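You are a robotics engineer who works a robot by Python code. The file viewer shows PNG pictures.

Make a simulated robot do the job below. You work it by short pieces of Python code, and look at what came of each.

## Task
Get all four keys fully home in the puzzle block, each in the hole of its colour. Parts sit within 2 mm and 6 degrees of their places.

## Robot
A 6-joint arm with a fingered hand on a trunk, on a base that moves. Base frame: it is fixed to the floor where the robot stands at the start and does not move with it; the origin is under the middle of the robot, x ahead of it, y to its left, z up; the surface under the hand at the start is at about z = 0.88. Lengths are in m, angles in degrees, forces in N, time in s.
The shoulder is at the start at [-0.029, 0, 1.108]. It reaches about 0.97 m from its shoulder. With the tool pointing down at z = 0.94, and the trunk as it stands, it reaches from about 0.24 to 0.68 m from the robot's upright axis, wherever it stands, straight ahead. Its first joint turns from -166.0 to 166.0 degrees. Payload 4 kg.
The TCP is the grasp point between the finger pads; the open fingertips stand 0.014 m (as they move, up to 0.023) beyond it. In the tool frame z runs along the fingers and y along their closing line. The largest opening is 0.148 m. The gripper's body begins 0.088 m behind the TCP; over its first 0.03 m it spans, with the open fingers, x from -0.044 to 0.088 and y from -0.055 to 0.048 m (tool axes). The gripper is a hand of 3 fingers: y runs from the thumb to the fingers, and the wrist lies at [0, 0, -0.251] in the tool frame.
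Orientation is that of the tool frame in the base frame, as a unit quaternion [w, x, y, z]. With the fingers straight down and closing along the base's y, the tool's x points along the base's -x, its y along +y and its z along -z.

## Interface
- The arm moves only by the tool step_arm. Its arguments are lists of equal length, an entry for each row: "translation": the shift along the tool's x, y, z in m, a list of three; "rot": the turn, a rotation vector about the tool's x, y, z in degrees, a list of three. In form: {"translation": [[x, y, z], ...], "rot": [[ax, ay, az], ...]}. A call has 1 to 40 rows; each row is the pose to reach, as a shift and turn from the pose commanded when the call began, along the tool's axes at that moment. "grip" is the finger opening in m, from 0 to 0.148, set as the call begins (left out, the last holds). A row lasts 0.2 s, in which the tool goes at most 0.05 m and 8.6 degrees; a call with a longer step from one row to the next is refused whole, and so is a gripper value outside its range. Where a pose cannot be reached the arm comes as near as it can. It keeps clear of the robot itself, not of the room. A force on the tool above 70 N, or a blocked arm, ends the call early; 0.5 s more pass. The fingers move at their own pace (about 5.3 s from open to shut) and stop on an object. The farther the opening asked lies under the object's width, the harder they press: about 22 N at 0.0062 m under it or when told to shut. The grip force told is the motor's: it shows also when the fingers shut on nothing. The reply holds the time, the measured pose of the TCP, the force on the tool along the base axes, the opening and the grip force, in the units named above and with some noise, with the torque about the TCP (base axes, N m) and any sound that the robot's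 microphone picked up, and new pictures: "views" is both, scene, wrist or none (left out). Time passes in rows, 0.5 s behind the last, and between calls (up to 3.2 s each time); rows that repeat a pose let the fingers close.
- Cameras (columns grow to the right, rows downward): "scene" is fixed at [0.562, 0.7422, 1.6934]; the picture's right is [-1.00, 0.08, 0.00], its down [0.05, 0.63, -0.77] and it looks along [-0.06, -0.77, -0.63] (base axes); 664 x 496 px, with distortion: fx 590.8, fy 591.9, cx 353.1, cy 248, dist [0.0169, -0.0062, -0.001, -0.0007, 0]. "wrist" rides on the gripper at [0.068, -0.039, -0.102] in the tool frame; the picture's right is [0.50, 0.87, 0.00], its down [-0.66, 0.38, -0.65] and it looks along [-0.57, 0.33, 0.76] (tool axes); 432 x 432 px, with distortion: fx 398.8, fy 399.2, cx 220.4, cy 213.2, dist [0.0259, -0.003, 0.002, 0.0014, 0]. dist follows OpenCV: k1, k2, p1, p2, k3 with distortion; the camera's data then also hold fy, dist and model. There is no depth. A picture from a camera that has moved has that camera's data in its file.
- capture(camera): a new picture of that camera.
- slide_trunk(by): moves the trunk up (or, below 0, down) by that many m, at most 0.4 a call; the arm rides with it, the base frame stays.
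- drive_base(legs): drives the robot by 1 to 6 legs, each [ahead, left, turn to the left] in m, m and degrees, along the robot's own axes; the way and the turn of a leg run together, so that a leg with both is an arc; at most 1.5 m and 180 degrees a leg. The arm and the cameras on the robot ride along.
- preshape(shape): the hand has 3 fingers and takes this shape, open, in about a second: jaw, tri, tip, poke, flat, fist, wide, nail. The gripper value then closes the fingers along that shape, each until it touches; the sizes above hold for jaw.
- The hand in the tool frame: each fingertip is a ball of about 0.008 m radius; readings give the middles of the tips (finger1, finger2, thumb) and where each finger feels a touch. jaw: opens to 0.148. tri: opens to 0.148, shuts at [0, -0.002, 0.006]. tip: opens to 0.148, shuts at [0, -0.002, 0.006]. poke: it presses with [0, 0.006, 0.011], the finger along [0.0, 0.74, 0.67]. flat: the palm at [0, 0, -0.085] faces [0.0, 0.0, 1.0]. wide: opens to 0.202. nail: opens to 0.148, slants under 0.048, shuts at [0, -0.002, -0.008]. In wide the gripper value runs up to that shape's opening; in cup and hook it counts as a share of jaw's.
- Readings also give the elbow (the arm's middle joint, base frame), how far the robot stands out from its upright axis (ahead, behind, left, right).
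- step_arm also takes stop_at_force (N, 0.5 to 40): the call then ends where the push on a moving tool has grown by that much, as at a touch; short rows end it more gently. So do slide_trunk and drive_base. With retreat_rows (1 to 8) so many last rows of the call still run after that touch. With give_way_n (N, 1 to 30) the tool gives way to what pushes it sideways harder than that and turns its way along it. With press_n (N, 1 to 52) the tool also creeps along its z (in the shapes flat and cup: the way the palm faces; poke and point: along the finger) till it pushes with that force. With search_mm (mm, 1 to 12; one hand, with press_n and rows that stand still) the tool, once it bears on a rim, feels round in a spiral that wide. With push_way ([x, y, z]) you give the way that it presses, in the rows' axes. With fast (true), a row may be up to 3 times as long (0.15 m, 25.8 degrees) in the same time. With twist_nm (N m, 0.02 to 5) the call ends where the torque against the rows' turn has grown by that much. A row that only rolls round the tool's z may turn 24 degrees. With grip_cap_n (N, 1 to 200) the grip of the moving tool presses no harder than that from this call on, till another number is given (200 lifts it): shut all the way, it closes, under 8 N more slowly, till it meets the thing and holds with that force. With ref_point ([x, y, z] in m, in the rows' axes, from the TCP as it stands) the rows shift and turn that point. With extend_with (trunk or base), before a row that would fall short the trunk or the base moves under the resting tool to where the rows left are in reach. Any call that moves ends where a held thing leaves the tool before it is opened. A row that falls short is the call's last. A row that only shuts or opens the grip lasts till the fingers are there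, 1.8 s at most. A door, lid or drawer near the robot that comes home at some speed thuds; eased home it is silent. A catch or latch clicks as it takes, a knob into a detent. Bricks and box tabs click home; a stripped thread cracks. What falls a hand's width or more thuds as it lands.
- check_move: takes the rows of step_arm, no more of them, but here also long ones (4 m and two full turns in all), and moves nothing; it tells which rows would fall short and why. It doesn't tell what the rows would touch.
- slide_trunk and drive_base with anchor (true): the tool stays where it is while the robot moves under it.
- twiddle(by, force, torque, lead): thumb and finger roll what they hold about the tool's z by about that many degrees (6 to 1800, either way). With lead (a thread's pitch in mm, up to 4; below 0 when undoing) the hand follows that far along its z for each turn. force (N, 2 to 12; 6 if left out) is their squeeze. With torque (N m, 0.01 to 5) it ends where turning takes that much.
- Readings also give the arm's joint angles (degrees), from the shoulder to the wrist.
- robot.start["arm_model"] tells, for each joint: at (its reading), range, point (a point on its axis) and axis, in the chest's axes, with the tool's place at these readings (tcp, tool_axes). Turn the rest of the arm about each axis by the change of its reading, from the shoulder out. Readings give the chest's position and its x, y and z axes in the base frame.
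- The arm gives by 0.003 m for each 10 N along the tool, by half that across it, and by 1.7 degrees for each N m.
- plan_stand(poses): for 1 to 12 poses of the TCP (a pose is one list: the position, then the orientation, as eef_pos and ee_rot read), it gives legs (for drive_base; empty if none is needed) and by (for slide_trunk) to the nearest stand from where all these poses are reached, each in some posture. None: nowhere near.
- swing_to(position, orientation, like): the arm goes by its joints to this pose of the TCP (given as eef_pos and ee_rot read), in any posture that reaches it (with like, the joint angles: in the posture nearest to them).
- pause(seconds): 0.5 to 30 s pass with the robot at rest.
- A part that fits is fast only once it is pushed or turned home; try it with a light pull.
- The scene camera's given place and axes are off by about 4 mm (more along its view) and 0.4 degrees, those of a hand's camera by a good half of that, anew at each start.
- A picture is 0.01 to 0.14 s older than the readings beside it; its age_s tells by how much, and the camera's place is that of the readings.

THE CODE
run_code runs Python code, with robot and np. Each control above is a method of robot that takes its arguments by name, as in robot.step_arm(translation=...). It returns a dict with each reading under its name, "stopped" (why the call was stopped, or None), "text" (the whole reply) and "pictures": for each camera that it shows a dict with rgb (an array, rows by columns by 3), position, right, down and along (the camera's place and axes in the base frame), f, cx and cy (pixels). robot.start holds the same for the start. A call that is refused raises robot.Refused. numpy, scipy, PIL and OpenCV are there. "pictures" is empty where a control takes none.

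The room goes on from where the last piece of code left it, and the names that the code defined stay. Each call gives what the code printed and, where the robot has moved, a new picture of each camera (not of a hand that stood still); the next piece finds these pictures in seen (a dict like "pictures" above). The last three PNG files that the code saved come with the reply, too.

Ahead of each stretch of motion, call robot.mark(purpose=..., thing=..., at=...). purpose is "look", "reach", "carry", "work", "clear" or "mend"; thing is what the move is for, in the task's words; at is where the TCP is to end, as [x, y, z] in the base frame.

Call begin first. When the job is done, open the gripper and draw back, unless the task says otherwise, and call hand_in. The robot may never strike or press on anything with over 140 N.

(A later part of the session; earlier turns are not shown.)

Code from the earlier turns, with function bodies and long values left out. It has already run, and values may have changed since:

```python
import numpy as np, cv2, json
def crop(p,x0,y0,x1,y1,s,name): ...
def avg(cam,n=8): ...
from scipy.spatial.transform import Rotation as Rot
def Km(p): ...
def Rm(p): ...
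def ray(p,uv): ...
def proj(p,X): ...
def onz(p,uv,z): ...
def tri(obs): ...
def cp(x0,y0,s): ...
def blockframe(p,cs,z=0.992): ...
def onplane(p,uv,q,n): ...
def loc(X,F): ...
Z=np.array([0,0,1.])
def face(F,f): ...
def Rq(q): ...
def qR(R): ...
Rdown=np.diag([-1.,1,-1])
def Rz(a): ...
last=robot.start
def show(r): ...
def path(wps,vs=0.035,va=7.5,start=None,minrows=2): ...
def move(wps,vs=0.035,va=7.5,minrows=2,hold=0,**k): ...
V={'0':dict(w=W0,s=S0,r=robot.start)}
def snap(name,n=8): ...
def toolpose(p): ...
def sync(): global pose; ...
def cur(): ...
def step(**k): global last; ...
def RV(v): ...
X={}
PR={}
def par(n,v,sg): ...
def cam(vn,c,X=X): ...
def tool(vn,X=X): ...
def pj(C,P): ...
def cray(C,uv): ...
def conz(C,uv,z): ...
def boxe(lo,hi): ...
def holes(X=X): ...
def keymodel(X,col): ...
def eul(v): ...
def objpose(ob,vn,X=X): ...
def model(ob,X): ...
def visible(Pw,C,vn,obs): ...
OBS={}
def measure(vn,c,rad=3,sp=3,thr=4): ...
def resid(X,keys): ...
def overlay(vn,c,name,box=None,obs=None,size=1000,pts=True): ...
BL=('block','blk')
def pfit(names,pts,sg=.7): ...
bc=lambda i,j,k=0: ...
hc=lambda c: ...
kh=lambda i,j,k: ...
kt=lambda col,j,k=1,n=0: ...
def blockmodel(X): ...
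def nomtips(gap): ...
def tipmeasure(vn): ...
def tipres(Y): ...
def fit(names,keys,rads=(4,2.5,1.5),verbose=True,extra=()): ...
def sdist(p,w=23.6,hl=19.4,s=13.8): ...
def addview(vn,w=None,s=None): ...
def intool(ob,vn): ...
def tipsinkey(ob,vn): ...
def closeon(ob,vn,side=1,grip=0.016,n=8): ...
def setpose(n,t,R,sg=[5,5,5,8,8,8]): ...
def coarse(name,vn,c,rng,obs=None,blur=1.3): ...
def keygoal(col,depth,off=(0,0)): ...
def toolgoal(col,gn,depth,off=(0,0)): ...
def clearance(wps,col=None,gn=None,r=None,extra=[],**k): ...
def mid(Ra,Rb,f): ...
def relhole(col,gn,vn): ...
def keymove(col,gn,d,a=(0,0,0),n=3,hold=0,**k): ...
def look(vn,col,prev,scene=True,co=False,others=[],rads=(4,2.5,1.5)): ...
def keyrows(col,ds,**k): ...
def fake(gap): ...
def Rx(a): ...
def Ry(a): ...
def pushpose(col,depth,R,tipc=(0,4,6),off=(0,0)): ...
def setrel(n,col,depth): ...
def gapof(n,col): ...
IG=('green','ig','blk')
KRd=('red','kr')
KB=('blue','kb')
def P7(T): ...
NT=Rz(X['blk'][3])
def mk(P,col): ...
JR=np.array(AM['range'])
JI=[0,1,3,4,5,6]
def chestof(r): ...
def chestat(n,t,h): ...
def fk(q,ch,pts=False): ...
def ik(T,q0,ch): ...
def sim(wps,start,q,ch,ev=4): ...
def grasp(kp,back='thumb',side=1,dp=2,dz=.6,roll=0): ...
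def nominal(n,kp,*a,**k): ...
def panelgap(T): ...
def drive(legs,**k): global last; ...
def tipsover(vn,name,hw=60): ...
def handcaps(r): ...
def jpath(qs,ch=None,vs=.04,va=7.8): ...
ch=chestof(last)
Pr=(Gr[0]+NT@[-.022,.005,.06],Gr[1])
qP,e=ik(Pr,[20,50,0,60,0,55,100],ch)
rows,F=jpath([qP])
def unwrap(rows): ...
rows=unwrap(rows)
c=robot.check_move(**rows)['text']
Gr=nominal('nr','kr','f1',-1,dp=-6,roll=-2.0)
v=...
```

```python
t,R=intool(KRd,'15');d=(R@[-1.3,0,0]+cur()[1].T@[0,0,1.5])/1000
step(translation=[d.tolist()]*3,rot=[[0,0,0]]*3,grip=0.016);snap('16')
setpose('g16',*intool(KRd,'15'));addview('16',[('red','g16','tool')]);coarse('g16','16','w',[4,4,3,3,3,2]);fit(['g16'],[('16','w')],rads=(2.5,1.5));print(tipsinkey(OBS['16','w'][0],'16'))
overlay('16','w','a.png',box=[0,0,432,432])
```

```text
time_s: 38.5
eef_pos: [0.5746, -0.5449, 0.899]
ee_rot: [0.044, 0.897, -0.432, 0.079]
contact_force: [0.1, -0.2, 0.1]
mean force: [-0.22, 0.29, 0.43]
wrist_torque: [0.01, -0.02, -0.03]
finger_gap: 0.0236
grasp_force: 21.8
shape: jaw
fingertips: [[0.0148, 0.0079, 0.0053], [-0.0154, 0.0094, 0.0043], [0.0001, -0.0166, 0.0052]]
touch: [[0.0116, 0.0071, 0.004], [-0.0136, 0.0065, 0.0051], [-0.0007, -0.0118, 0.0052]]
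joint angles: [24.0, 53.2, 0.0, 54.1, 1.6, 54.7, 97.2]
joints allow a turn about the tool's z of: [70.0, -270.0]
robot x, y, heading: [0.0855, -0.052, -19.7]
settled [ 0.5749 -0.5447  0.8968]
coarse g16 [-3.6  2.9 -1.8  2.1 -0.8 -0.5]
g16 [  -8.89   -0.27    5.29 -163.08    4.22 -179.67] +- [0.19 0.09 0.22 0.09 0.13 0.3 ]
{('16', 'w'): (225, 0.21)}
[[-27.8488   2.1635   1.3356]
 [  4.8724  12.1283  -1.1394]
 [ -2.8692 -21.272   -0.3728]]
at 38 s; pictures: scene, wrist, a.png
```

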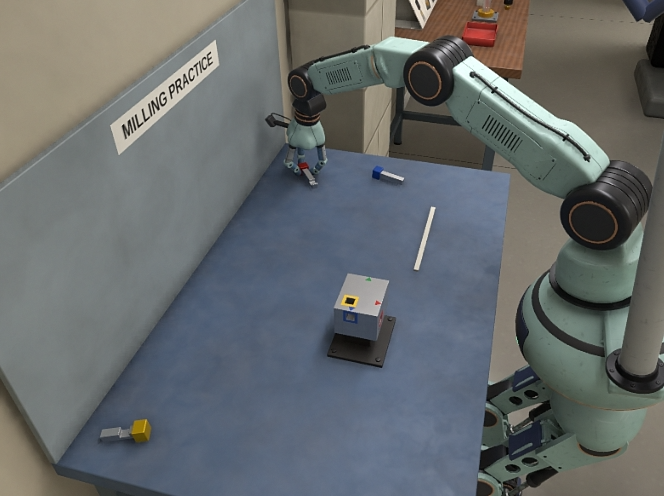

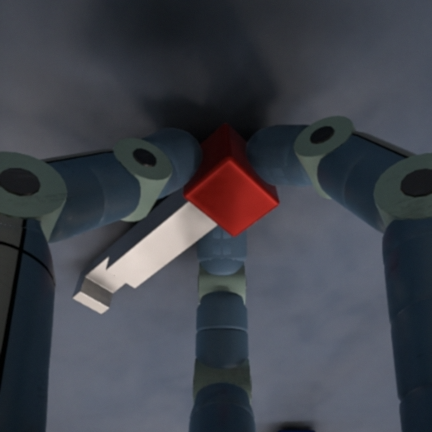

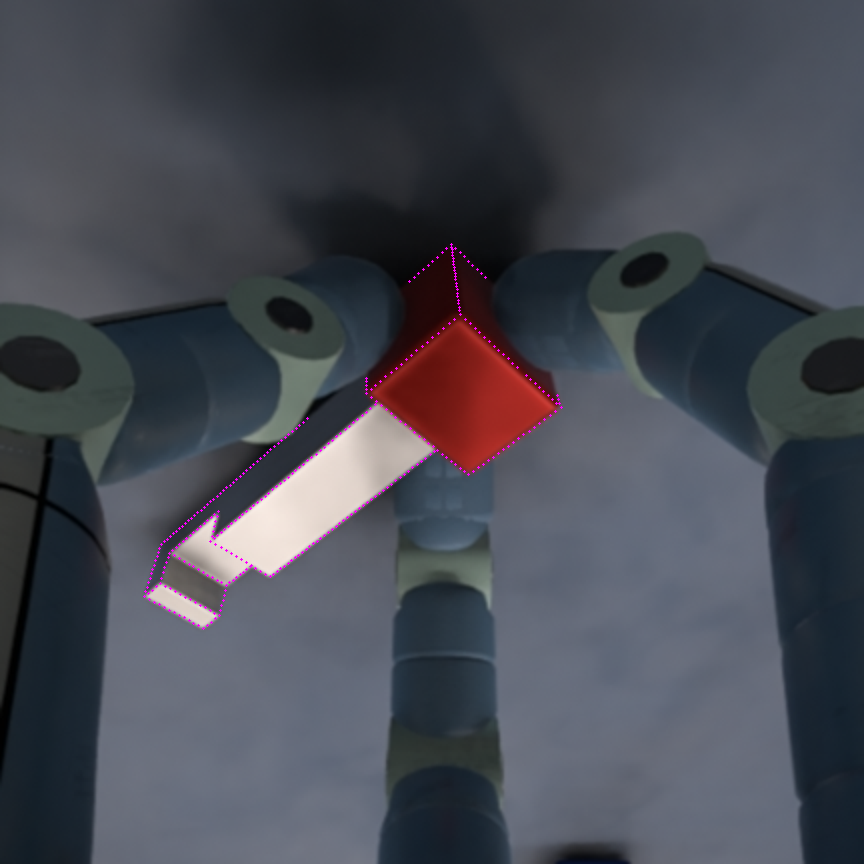

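```python
ch=chestof(last);p,R=cur();DT=.225
chB=(ch[0]+NT@[0,DT,0],ch[1])
q1,_=ik((p+NT@[-.02,.005,.05],R),last['joint angles'],ch)
qm=np.array([8,12,0,98,-8,62,62.]);Tm=fk(qm,ch);print(Tm[0]@NT)
T1=toolgoal('red','g16',-16);qe,e=ik(T1,[-38,50,0,125,-45,95,-10],chB);print(qe,e,fk(qe,chB,True)[5]@NT)
qa,e=ik((T1[0]+NT@[-.008,0,.055],T1[1]),qe,chB);print(qa)
rows,F=jpath([q1,qm]);print('panel',min(panelgap(T) for T in F));clearance(F,'red','g16');print(robot.check_move(**unwrap(rows))['text'])
from scipy.interpolate import PchipInterpolator
for q in PchipInterpolator([0,12,14],[qm,qa,qe])(np.linspace(0,14,12)): print(q.round(0),fk(q,chB)[0]@NT,fk(q,chB,True)[5]@NT)
clearance([fk(q,chB) for q in PchipInterpolator([0,12,14],[qm,qa,qe])(np.linspace(0,14,22))][1:],'red','g16',start=fk(qm,chB))
```

```text
[ 0.5484 -0.1204  1.0675]
[-40.5436  47.775    0.     126.2543 -45.5095  93.9269 -12.718 ] 0.0001368946232442863 [0.3367 0.4483 0.9515]
[-42.175   38.4903   0.     130.7673 -44.2133  97.4764 -15.9311]
rows 12 joint margin [139.  67.  49. 156.  53.  75.]
panel 16.75574003778604
clear hand/key/table min [227.8 260.8   1. ] at [0.98 0.98 0.  ] end [227.8 260.8 169.6]
every row is in reach
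fingertips at the last pose, as now bent (base frame): [[0.491, -0.305, 1.065], [0.46, -0.308, 1.067], [0.474, -0.281, 1.063]]
[ 8. 12.  0. 98. -8. 62. 62.] [0.5484 0.1046 1.0675] [0.554  0.14   1.3155]
[ -2.  13.   0. 106. -14.  70.  46.] [0.4694 0.161  1.0322] [0.5379 0.2199 1.266 ]
[-11.  14.   0. 113. -20.  77.  32.] [0.4036 0.1869 1.0191] [0.5102 0.2859 1.2233]
[-19.  16.   0. 118. -25.  83.  19.] [0.3573 0.1954 1.0184] [0.477  0.338  1.1861]
[-26.  18.   0. 123. -29.  88.   9.] [0.329  0.1966 1.0227] [0.4431 0.3776 1.1533]
[-31.  21.   0. 126. -33.  91.   1.] [0.3145 0.1963 1.0275] [0.4114 0.4066 1.1236]
[-36.  25.   0. 128. -37.  94.  -6.] [0.3089 0.197  1.0298] [0.3838 0.4269 1.0958]
[-39.  29.   0. 130. -40.  96. -11.] [0.3081 0.1986 1.0284] [0.3613 0.4401 1.0693]
[-41.  33.   0. 130. -42.  97. -14.] [0.3092 0.2    1.0227] [0.3441 0.4474 1.0433]
[-42.  37.   0. 131. -44.  97. -16.] [0.3102 0.1995 1.0131] [0.3323 0.4492 1.0175]
[-42.  41.   0. 130. -45.  97. -15.] [0.3123 0.1981 0.9942] [0.3282 0.4481 0.9892]
[-41.  48.   0. 126. -46.  94. -13.] [0.3183 0.1984 0.9529] [0.3367 0.4483 0.9515]
clear hand/key/table min [ 8.   8.3 23.4] at [0.33 0.33 0.99] end [43.  16.  23.4]
at 38 s; pictures: scene, wrist
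```

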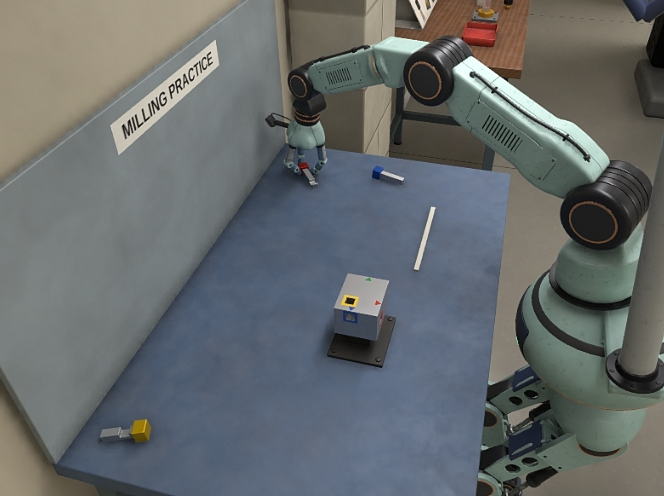

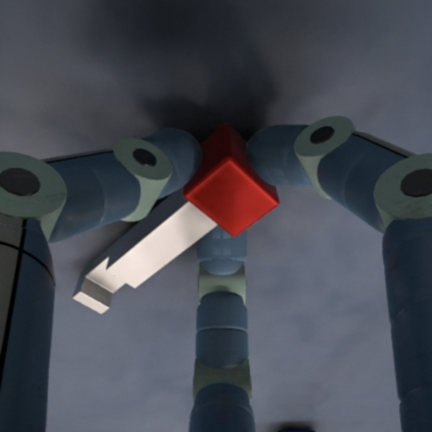

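```python
robot.mark(purpose='carry',thing='red key',at=T1[0].tolist())
qm=np.array([8,8,0,100,-8,63,60.]);rows,F=jpath([q1,qm],vs=.033)
step(**unwrap(rows))
if not last['stopped']: drive([[0.002,DT,0]])
snap('17');crop(V['17']['w'],0,0,432,432,2,'a.png')
```

```text
rows 14 joint margin [139.  66.  47. 156.  52.  75.]
time_s: 41.9
eef_pos: [0.4621, -0.2903, 1.0927]
ee_rot: [0.066, 0.996, 0.052, -0.033]
contact_force: [0.2, -0.1, -1.4]
wrist_torque: [-0.02, -0.01, 0.06]
finger_gap: 0.0236
grasp_force: 22.3
shape: jaw
fingertips: [[0.0144, 0.009, 0.005], [-0.0154, 0.0094, 0.0043], [0.0006, -0.0163, 0.0048]]
touch: [[0.0109, 0.0069, 0.0047], [-0.0128, 0.0068, 0.0046], [-0.0002, -0.0114, 0.0054]]
joint angles: [7.9, 8.0, 0.0, 99.5, -8.1, 63.7, 59.9]
joints allow a turn about the tool's z of: [110.0, -230.0]
robot x, y, heading: [0.0855, -0.052, -19.7]
settled [ 0.463  -0.2895  1.0921]
time_s: 44.5
eef_pos: [0.5387, -0.085, 1.0922]
ee_rot: [0.064, 0.996, 0.049, -0.033]
contact_force: [0.0, 0.6, -0.9]
wrist_torque: [0.03, -0.02, -0.01]
finger_gap: 0.0236
grasp_force: 21.7
shape: jaw
fingertips: [[0.0144, 0.009, 0.005], [-0.0154, 0.0094, 0.0043], [0.0006, -0.0163, 0.0048]]
touch: [[0.011, 0.0075, 0.0049], [-0.013, 0.0066, 0.0049], [-0.0006, -0.0113, 0.006]]
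joint angles: [7.9, 8.1, 0.0, 99.4, -8.1, 63.8, 60.0]
elbow: [0.2618, 0.1078, 1.4571]
trunk travel left (down, up): [-0.26, 0.057]
robot x, y, heading: [0.1605, 0.1566, -20.0]
stands out: [0.505, 0.288, 0.356, 0.26]
chest position: [0.1078, 0.1754, 1.1126]
chest axes: [[0.929, -0.3397, -0.1468], [0.3435, 0.9391, 0.0007], [0.1376, -0.0511, 0.9892]]
settled [ 0.5381 -0.0843  1.0909] base nt [0.0984 0.2015 0.    ]
at 45 s; pictures: scene, wrist, a.png
```

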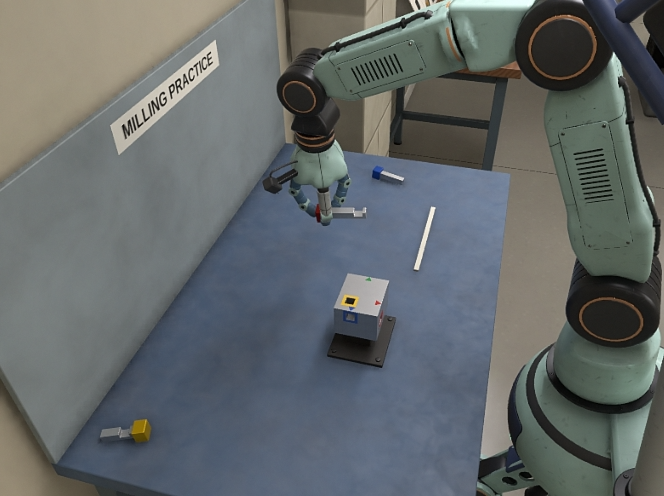

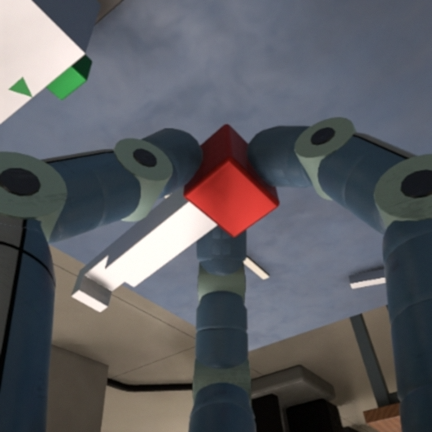

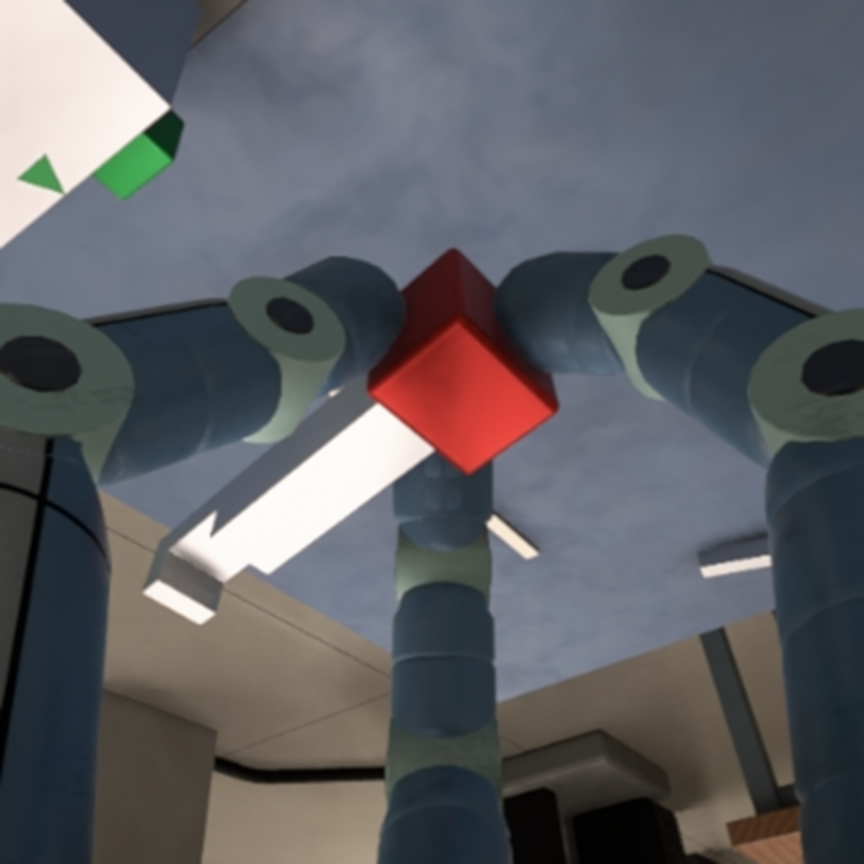

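```python
NS=[2.5,2.5,1.,.2,.2,.35]
par('g17',X['g16'],[3,3,3,4,4,4]);o=[('red','g17','tool'),BL,IG];addview('17',o,o[:1]);coarse('n17','17','w',[5,5,0,0,0,0],obs=o[1:]);fit(['g17','n17'],[('17','w'),('17','s')],rads=(2.5,1.5));overlay('17','w','b.png',box=[0,0,432,432])
ch=chestof(last);T1=toolgoal('red','g17',-14);T1=(T1[0]-X['n17'][:3]/1000+[0,0,.001],T1[1]);qe,e=ik(T1,qe,ch)
qa,e=ik((T1[0]+NT@[-.008,0,.05],T1[1]),qe,ch)
qb=np.array([-24,11,0,121,-27,90,11.])
rows,F=jpath([qb,qa,qe],vs=.025,va=7);c=clearance(F,'red','g17');t=robot.check_move(**unwrap(rows))['text'];print(t,qe)
if t.startswith('every') and c[0]>15 and c[1]>10:
    rows=unwrap(rows)
    for a in rows: rows[a]+=[rows[a][-1]]
    step(**rows);look('18','red','g17',rads=(6,4,2,1.5));overlay('18','w','a.png',box=[0,0,432,432]);overlay('18','s','c.png')
```

```text
coarse n17 [ 1.2 -0.1]
g17 [  -8.96   -0.14    5.38 -162.33    3.94 -179.73] +- [0.14 0.07 0.19 0.07 0.12 0.25]
n17 [ 1.22  0.44 -0.21 -0.07  0.02  0.28] +- [0.27 0.3  0.35 0.1  0.09 0.14]
{('17', 'w'): (299, 0.21), ('17', 's'): (35, 0.11)}
rows 29 joint margin [121.  70.  16. 119.  18. 113.]
clear hand/key/table min [43.1 15.  25.1] at [0.31 0.99 0.99] end [43.4 15.  25.1]
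every row is in reach
fingertips at the last pose, as now bent (base frame): [[0.35, 0.082, 0.952], [0.377, 0.07, 0.942], [0.37, 0.073, 0.971]] [-41.3003  47.5357   0.     126.4067 -45.297   94.0588 -13.5174]
time_s: 50.9
eef_pos: [0.3694, 0.0776, 0.9554]
ee_rot: [-0.249, 0.036, 0.706, -0.663]
contact_force: [0.0, -0.8, -0.2]
wrist_torque: [-0.01, 0.0, -0.03]
finger_gap: 0.0235
grasp_force: 22.0
shape: jaw
fingertips: [[0.0161, 0.0088, 0.0052], [-0.0154, 0.0094, 0.0043], [0.0006, -0.0163, 0.0048]]
touch: [[0.0111, 0.0076, 0.0051], [-0.0138, 0.0073, 0.0044], [-0.0014, -0.012, 0.0052]]
joint angles: [-41.2, 47.4, 0.0, 126.6, -45.7, 94.0, -13.6]
joints allow a turn about the tool's z of: [180.0, -150.0]
robot x, y, heading: [0.1606, 0.1569, -20.0]
settled [0.3673 0.0771 0.9543]
g18 [  -8.63    0.08    5.3  -163.35    4.97 -179.79] +- [0.13 0.07 0.18 0.07 0.13 0.22]
n18 [ 0.47  1.95 -0.44  0.16  0.09 -0.2 ] +- [0.23 0.25 0.25 0.09 0.11 0.13]
{('18', 'w'): (319, 0.19), ('18', 's'): (139, 0.17)}
tip depth,y,z [-15.01   0.84   1.19] roll,pitch,yaw [ 0.27 -1.08  1.18]
at 51 s; pictures: scene, wrist, b.png, a.png, c.png
```

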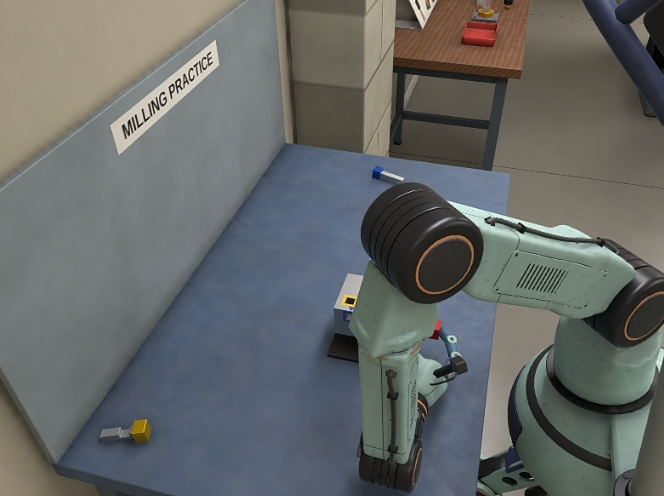

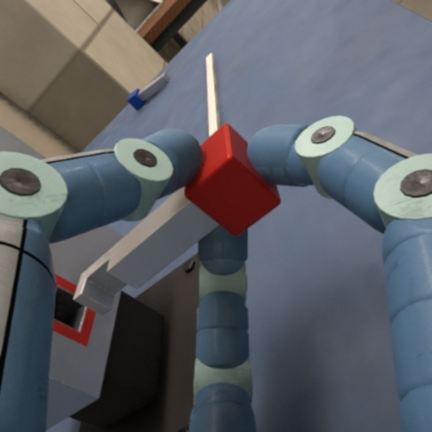

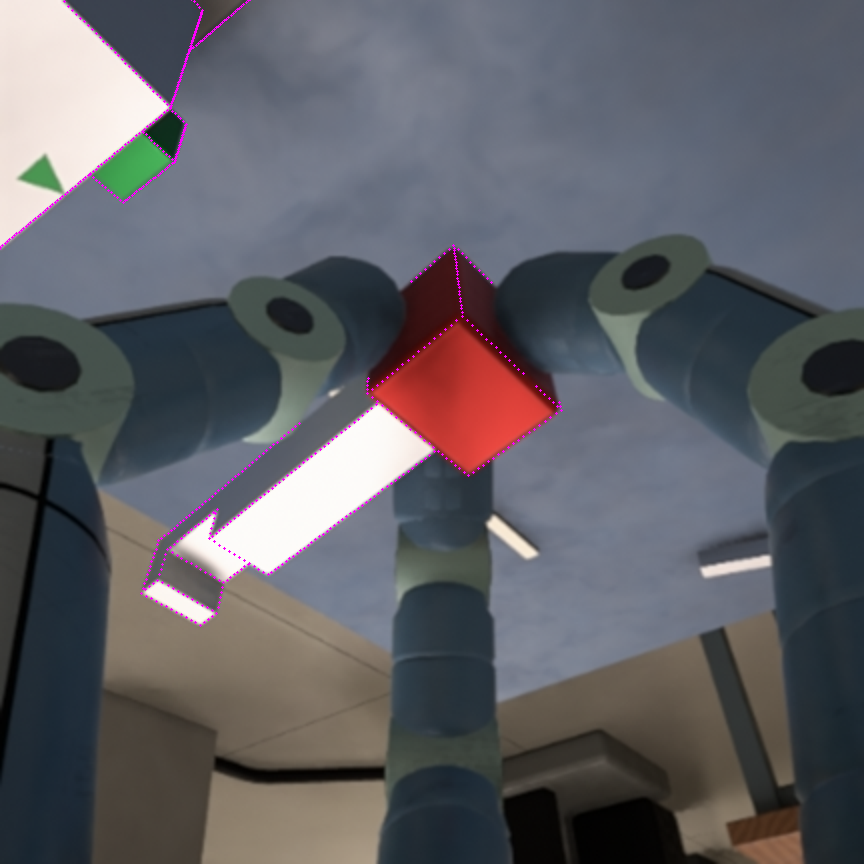

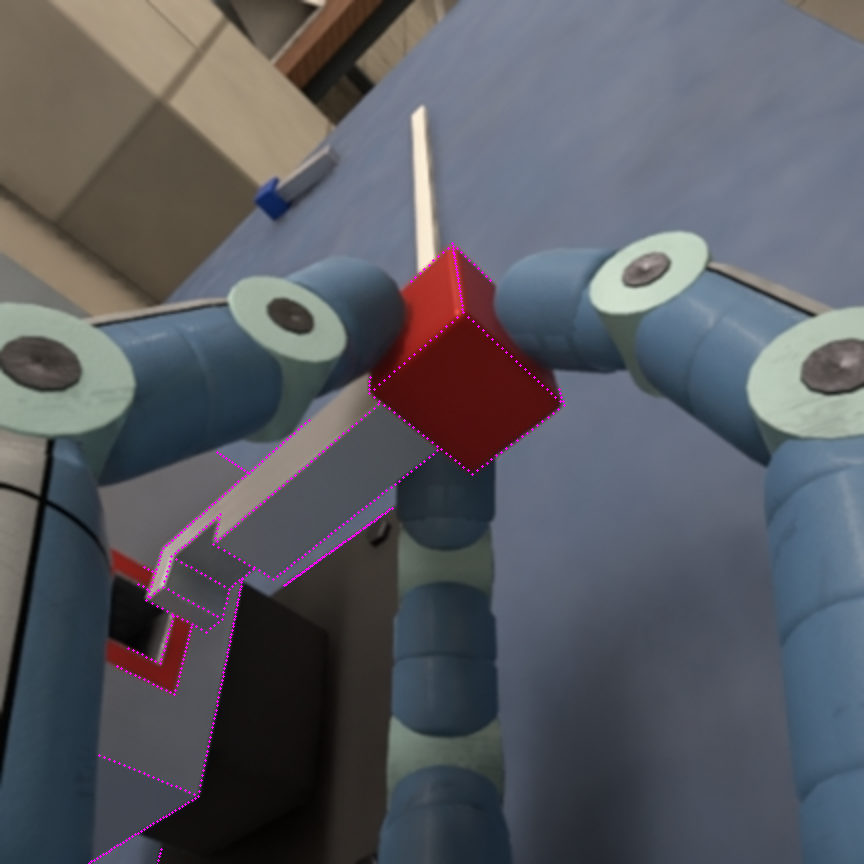

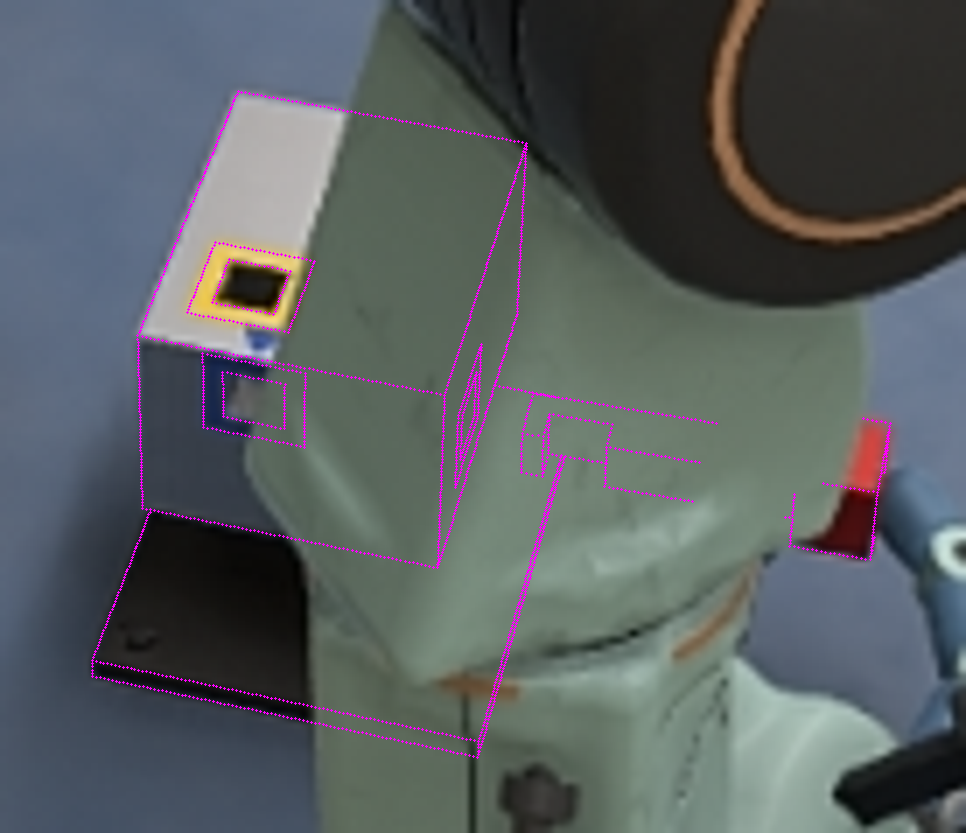

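```python
fit(['g18','n18'],[('18','w')],rads=(1.5,));e,a=relhole('red','g18','18')
keymove('red','g18',[-2.5-e[0],-e[1],-e[2]],-a*.8,n=4,hold=2)
look('19','red','g18',scene=False,rads=(6,4,2,1.5));overlay('19','w','a.png',box=[40,230,170,380]);crop(V['19']['w'],45,245,135,345,10,'c.png')
```

```text
g18 [  -8.65    0.09    5.32 -163.36    4.96 -179.8 ] +- [0.14 0.07 0.19 0.08 0.13 0.23]
n18 [ 0.39  1.92 -0.32  0.18  0.12 -0.14] +- [0.36 0.31 0.31 0.09 0.11 0.17]
{('18', 'w'): (313, 0.18)}
tip depth,y,z [-15.05   0.79   1.17] roll,pitch,yaw [ 0.26 -1.13  1.22]
time_s: 52.2
eef_pos: [0.3798, 0.0768, 0.9535]
ee_rot: [-0.249, 0.049, 0.702, -0.666]
contact_force: [-0.3, 0.6, -0.9]
mean force: [-0.06, -0.44, -0.99]
wrist_torque: [0.0, 0.01, 0.01]
finger_gap: 0.0236
grasp_force: 22.0
shape: jaw
fingertips: [[0.0161, 0.0088, 0.0052], [-0.0161, 0.0083, 0.0043], [0.0006, -0.0163, 0.0048]]
touch: [[0.011, 0.0079, 0.0051], [-0.0131, 0.0068, 0.0054], [-0.0015, -0.012, 0.0049]]
joint angles: [-39.8, 47.9, 0.0, 124.0, -46.0, 95.6, -13.9]
joints allow a turn about the tool's z of: [180.0, -150.0]
robot x, y, heading: [0.1606, 0.1569, -20.0]
settled [0.3787 0.0759 0.9548]
g19 [  -8.62   -0.02    5.19 -163.11    5.34 -179.32] +- [0.14 0.07 0.19 0.08 0.13 0.23]
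n19 [ 0.99  1.38 -1.51  0.29  0.07 -0.12] +- [0.25 0.34 0.22 0.09 0.1  0.15]
{('19', 'w'): (330, 0.23)}
tip depth,y,z [-3.15 -0.54  2.62] roll,pitch,yaw [ 0.18 -0.37 -0.2 ]
at 52 s; pictures: scene, wrist, a.png, c.png
```

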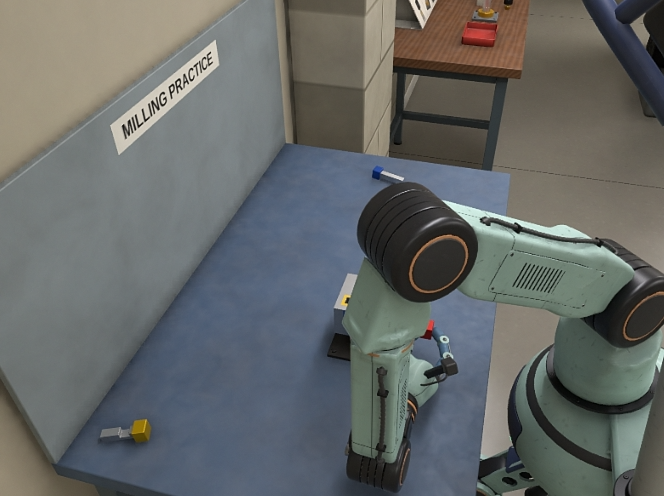

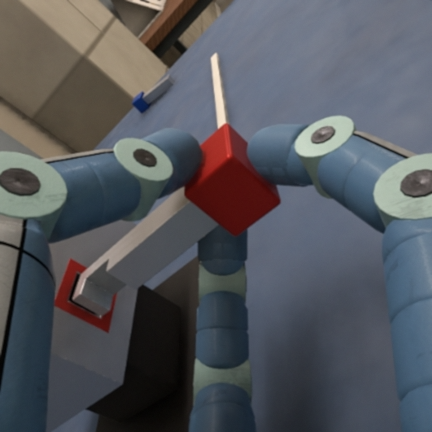

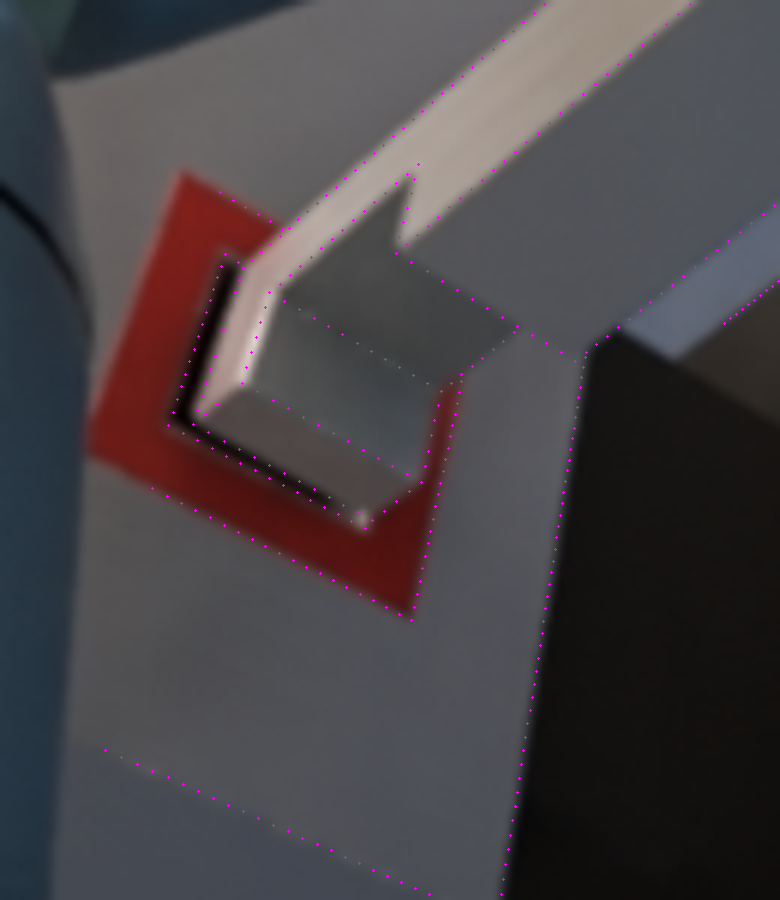

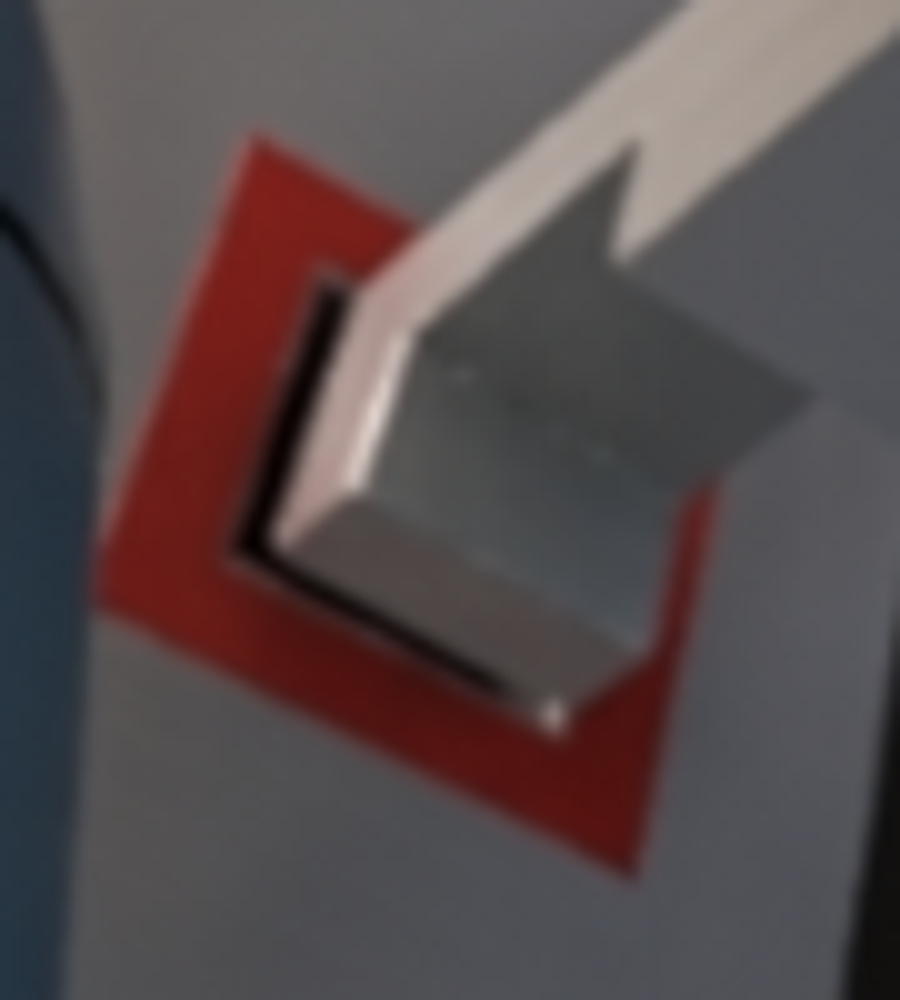

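```python
keyrows('red',[[.7,.3,-1.2],[1.5,.5,-2.3],[1.5,.5,-2.3]])
look('20','red','g19',scene=False,rads=(4,2,1.5));overlay('20','w','a.png',box=[40,230,170,380])
```

```text
time_s: 53.0
eef_pos: [0.3815, 0.0731, 0.9539]
ee_rot: [-0.249, 0.049, 0.702, -0.666]
contact_force: [-0.3, -0.1, -0.4]
wrist_torque: [0.04, 0.04, -0.03]
finger_gap: 0.0236
grasp_force: 22.3
shape: jaw
fingertips: [[0.0161, 0.0088, 0.0052], [-0.0161, 0.0083, 0.0043], [0.0006, -0.0163, 0.0048]]
touch: [[0.0107, 0.0088, 0.0054], [-0.0134, 0.0069, 0.0043], [-0.0013, -0.0119, 0.0045]]
joint angles: [-39.3, 47.8, 0.0, 124.1, -46.6, 95.5, -13.9]
joints allow a turn about the tool's z of: [180.0, -150.0]
robot x, y, heading: [0.1606, 0.1569, -20.0]
settled [0.3805 0.0721 0.9536]
force in key axes [-0.2488  0.4    -0.1952] torque [0.0242 0.03   0.0511]
g20 [  -8.61   -0.03    5.17 -163.15    5.33 -179.36] +- [0.14 0.07 0.19 0.07 0.13 0.22]
n20 [ 0.05  1.09 -0.53  0.27  0.07 -0.02] +- [0.28 0.34 0.29 0.08 0.11 0.16]
{('20', 'w'): (331, 0.21)}
tip depth,y,z [-0.93 -0.19 -0.74] roll,pitch,yaw [ 0.19 -0.44 -0.13]
at 53 s; pictures: scene, wrist, a.png
```

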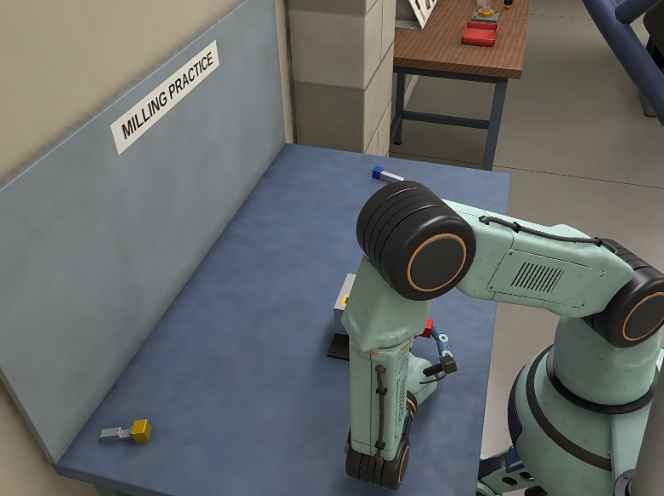

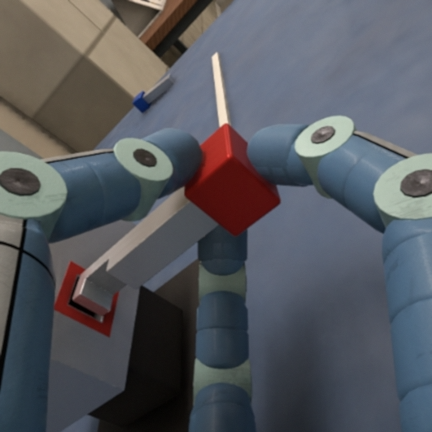

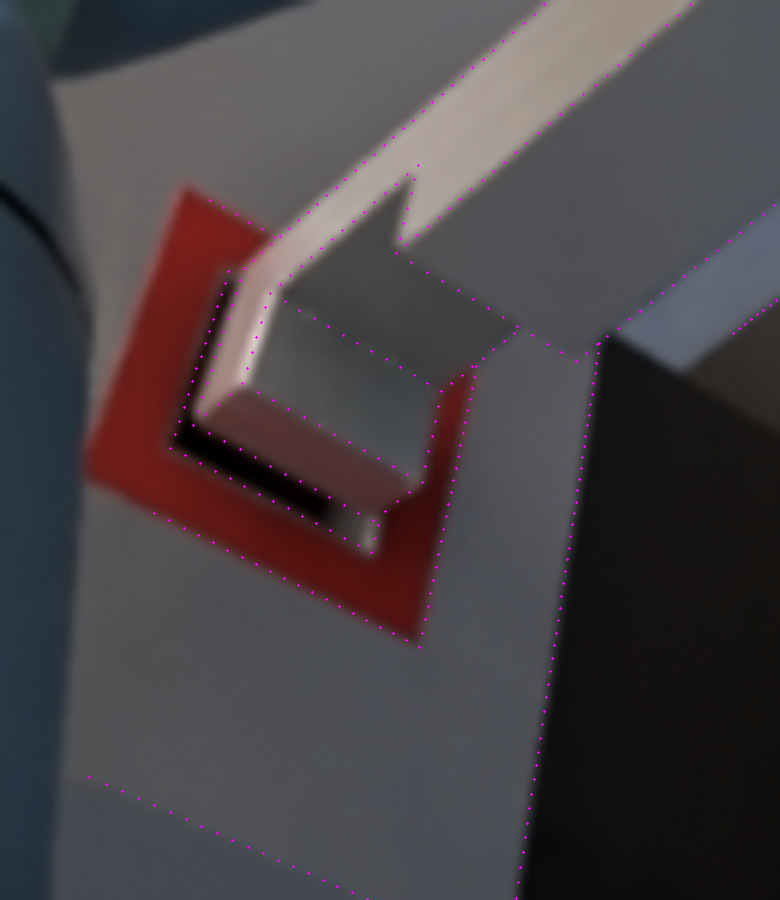

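```python
for d in(22,26,30,34): print(d,end=' ');clearance([toolgoal('red','g20',d)],r=fake(.044))
robot.mark(purpose='work',thing='red key',at=toolgoal('red','g20',22)[0].tolist())
keyrows('red',[[d,.1,.6] for d in[0,.7,1.5,2.5,4,6,9,13,17,20,22]],stop_at_force=4.5)
look('21','red','g20',scene=False,rads=(4,2,1.5));overlay('21','w','a.png',box=[0,0,432,432])
```

```text
22 clear hand/key/table min [ 9.7 99.  22.1] at [0.8 0.  0.8] end [ 9.7 99.  22.1]
26 clear hand/key/table min [ 6.7 99.  22.1] at [0.8 0.  0.8] end [ 6.7 99.  22.1]
30 clear hand/key/table min [ 3.8 99.  22.1] at [0.83 0.   0.83] end [ 3.8 99.  22.1]
34 clear hand/key/table min [ 1.1 99.  22.1] at [0.83 0.   0.83] end [ 1.1 99.  22.1]
time_s: 55.7
eef_pos: [0.4007, 0.0658, 0.9534]
ee_rot: [-0.249, 0.049, 0.702, -0.666]
contact_force: [-0.5, 0.1, -0.8]
wrist_torque: [0.02, 0.03, -0.02]
finger_gap: 0.0234
grasp_force: 22.4
shape: jaw
fingertips: [[0.0146, 0.009, 0.0055], [-0.0161, 0.0083, 0.0043], [0.0006, -0.0163, 0.0048]]
touch: [[0.0114, 0.0085, 0.0051], [-0.0129, 0.0073, 0.0052], [-0.0013, -0.0116, 0.0043]]
joint angles: [-37.4, 48.1, 0.0, 121.0, -48.6, 97.2, -16.2]
joints allow a turn about the tool's z of: [180.0, -150.0]
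robot x, y, heading: [0.1606, 0.1569, -20.0]
settled [0.401  0.0663 0.955 ]
force in key axes [-0.5045  0.8    -0.0742] torque [0.0087 0.02   0.035 ]
g21 [  -8.62    0.02    5.29 -163.02    4.96 -179.35] +- [0.15 0.07 0.2  0.11 0.19 0.25]
n21 [ 0.14  0.96 -1.81 -0.04  0.18 -0.12] +- [0.12 0.2  0.13 0.12 0.07 0.12]
{('21', 'w'): (334, 0.27)}
tip depth,y,z [20.37 -0.37 -0.18] roll,pitch,yaw [-0.11  0.05 -0.2 ]
at 56 s; pictures: scene, wrist, a.png
```

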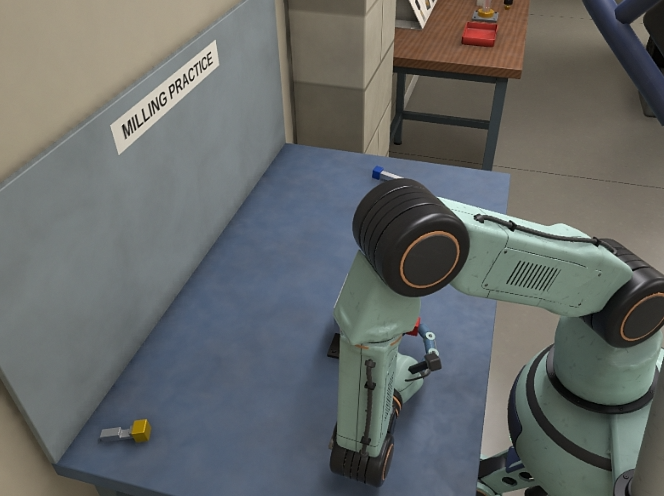

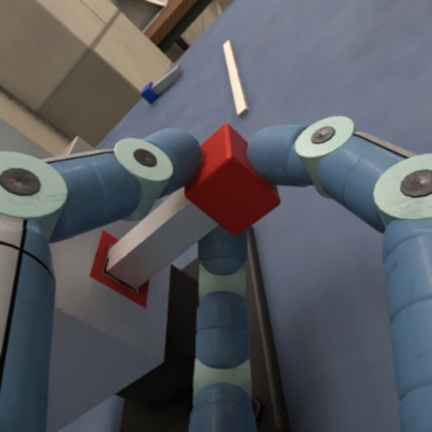

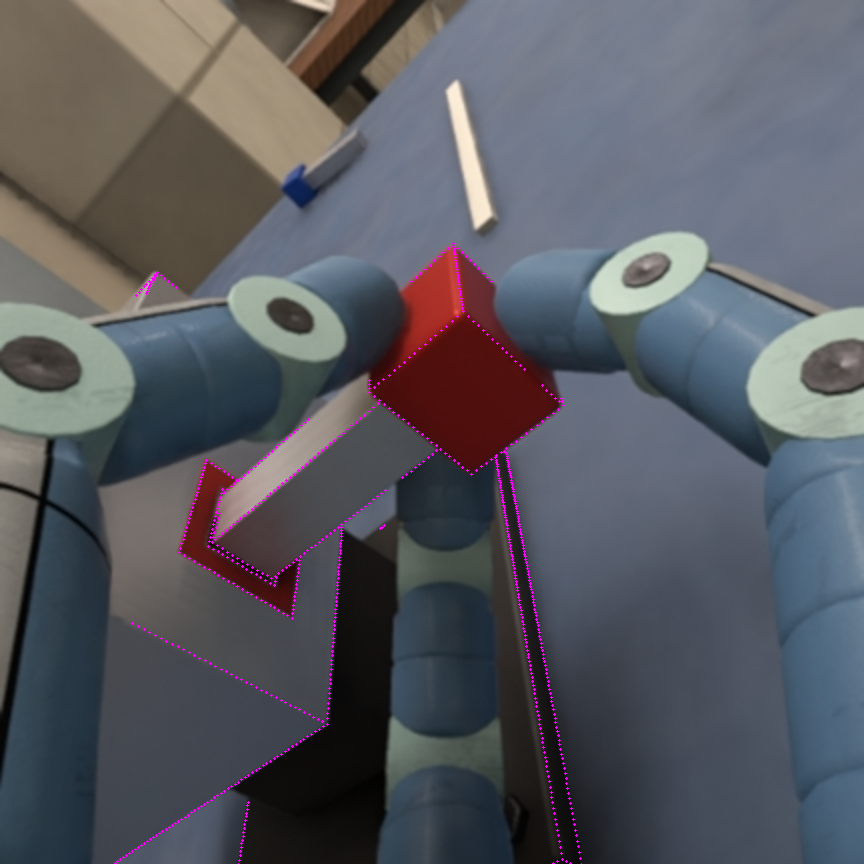

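```python
Rk=keygoal('red',0)[1];Rp=Rk@Ry(-16)@Rz(30)@Rdown;TC=(-3.46,-2,6)
A=pushpose('red',27.5-12,Rp,TC,off=(1,0));Bp=pushpose('red',66,Rp,TC)
clearance([Bp],r=fake(0.0),start=A);print(ik(A,last['joint angles'],chestof(last)),ik(Bp,last['joint angles'],chestof(last)))
robot.mark(purpose='work',thing='red key',at=Bp[0].tolist())
keyrows('red',[[d,.2,0] for d in[2,4.5,7]],stop_at_force=5)
if not last['stopped']:
    step(translation=[[0,0,0]],rot=[[0,0,0]],grip=0.044)
    p,R=cur();off=X['n21'][:3]/1000
    wps=[(p+Rk@[-.005,.0065,0],R),(p+Rk@[-.040,.007,0],mid(R,Rp,.2))];clearance(wps)
    move(wps,vs=.011);snap('22')
    move([(A[0]-off,A[1])],va=4,grip=0.0);snap('23')
    setrel('ir','red',27.5);PR['ir']=(PR['ir'][0],np.array([6,1,1.5,2,3,2]));IR=('red','ir','blk')
    addview('22',[IR,BL]);addview('23',[IR,BL]);fit(['n22','n23'],[('22','w'),('23','w')],rads=(6,3),verbose=False);fit(['ir','n22','n23'],[('22','w'),('23','w')]);print(gapof('ir','red'),tipsinkey(IR,'23'))
    overlay('22','w','a.png',box=[0,0,432,432]);overlay('23','w','b.png',box=[0,0,432,432])
```

```text
clear hand/key/table min [15.5 99.  21.7] at [0.88 0.   0.  ] end [15.5 99.  22.6]
(array([-49.3579,  48.9993,   0.    , 136.3879, -56.8079,  89.4399, -17.3748]), np.float64(0.0006675792080485926)) (array([-43.1561,  47.9412,   0.    , 131.0302, -63.123 ,  92.852 , -22.8037]), np.float64(0.0005334091864721098))
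time_s: 56.8
eef_pos: [0.4081, 0.063, 0.9547]
ee_rot: [-0.249, 0.049, 0.702, -0.666]
contact_force: [0.4, -0.7, -1.5]
wrist_torque: [0.02, 0.02, 0.0]
finger_gap: 0.0232
grasp_force: 22.2
shape: jaw
fingertips: [[0.0146, 0.009, 0.0055], [-0.0161, 0.0083, 0.0043], [0.0006, -0.0163, 0.0048]]
touch: [[0.0111, 0.0083, 0.0043], [-0.013, 0.007, 0.0048], [-0.0013, -0.0117, 0.0046]]
joint angles: [-36.8, 48.2, 0.0, 120.1, -49.3, 97.7, -17.0]
joints allow a turn about the tool's z of: [190.0, -150.0]
robot x, y, heading: [0.1606, 0.1569, -20.0]
settled [0.4064 0.0618 0.9554]
force in key axes [ 0.6123  1.5    -0.5245] torque [0.0121 0.     0.0256]
time_s: 58.0
eef_pos: [0.4081, 0.0631, 0.9548]
ee_rot: [-0.249, 0.048, 0.701, -0.666]
contact_force: [-0.3, 0.1, 0.7]
mean force: [-0.35, 0.04, -0.52]
wrist_torque: [0.01, 0.0, -0.01]
finger_gap: 0.0435
grasp_force: 0.1
shape: jaw
fingertips: [[0.0259, 0.0146, 0.006], [-0.0256, 0.0158, 0.0063], [0.0009, -0.0298, 0.0057]]
joint angles: [-36.9, 48.2, 0.0, 120.1, -49.3, 97.7, -16.9]
joints allow a turn about the tool's z of: [190.0, -150.0]
robot x, y, heading: [0.1606, 0.1569, -20.0]
settled [0.4065 0.062  0.9555]
clear hand/key/table min [ 7.6 99.  16.3] at [0.   0.   0.86] end [32.7 99.  16.3]
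time_s: 59.5
eef_pos: [0.3696, 0.0785, 0.9472]
ee_rot: [-0.241, 0.008, 0.702, -0.671]
contact_force: [-0.1, -1.0, 0.3]
wrist_torque: [-0.01, -0.03, -0.03]
finger_gap: 0.043
grasp_force: 0.1
shape: jaw
fingertips: [[0.0259, 0.0146, 0.006], [-0.0264, 0.0146, 0.0065], [0.0009, -0.0298, 0.0057]]
joint angles: [-42.4, 49.0, 0.0, 127.3, -47.3, 93.3, -13.4]
joints allow a turn about the tool's z of: [180.0, -150.0]
robot x, y, heading: [0.1606, 0.1569, -20.0]
settled [0.3689 0.0768 0.9469]
time_s: 61.4
eef_pos: [0.3743, 0.0753, 0.9526]
ee_rot: [-0.206, -0.162, 0.689, -0.676]
contact_force: [0.5, 0.0, 0.2]
wrist_torque: [0.03, 0.03, 0.0]
finger_gap: 0.0001
grasp_force: 0.0
shape: jaw
fingertips: [[0.0091, 0.0046, 0.0056], [-0.0074, 0.0051, 0.0065], [-0.0006, -0.007, 0.0071]]
joint angles: [-49.3, 48.4, 0.0, 136.8, -57.0, 89.4, -17.7]
joints allow a turn about the tool's z of: [190.0, -150.0]
robot x, y, heading: [0.1606, 0.1569, -20.0]
settled [0.3725 0.075  0.9526]
ir [-75.18  13.82 -38.45   2.35  -2.21 -91.16] +- [0.32 0.3  0.21 0.34 0.19 0.28]
n22 [-0.16  2.06 -0.07  0.19  0.18 -0.14] +- [0.25 0.33 0.2  0.09 0.07 0.18]
n23 [-1.07  1.01 -1.22  0.03 -0.04  0.2 ] +- [0.18 0.27 0.2  0.11 0.11 0.14]
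{('22', 'w'): (257, 0.22), ('23', 'w'): (133, 0.28)}
37.870891000796796 [[-53.0891  -4.2546  -0.5926]
 [-41.6784   3.1426   2.4871]
 [-41.0879 -10.7847   2.1891]]
at 61 s; pictures: scene, wrist, a.png, b.png
```

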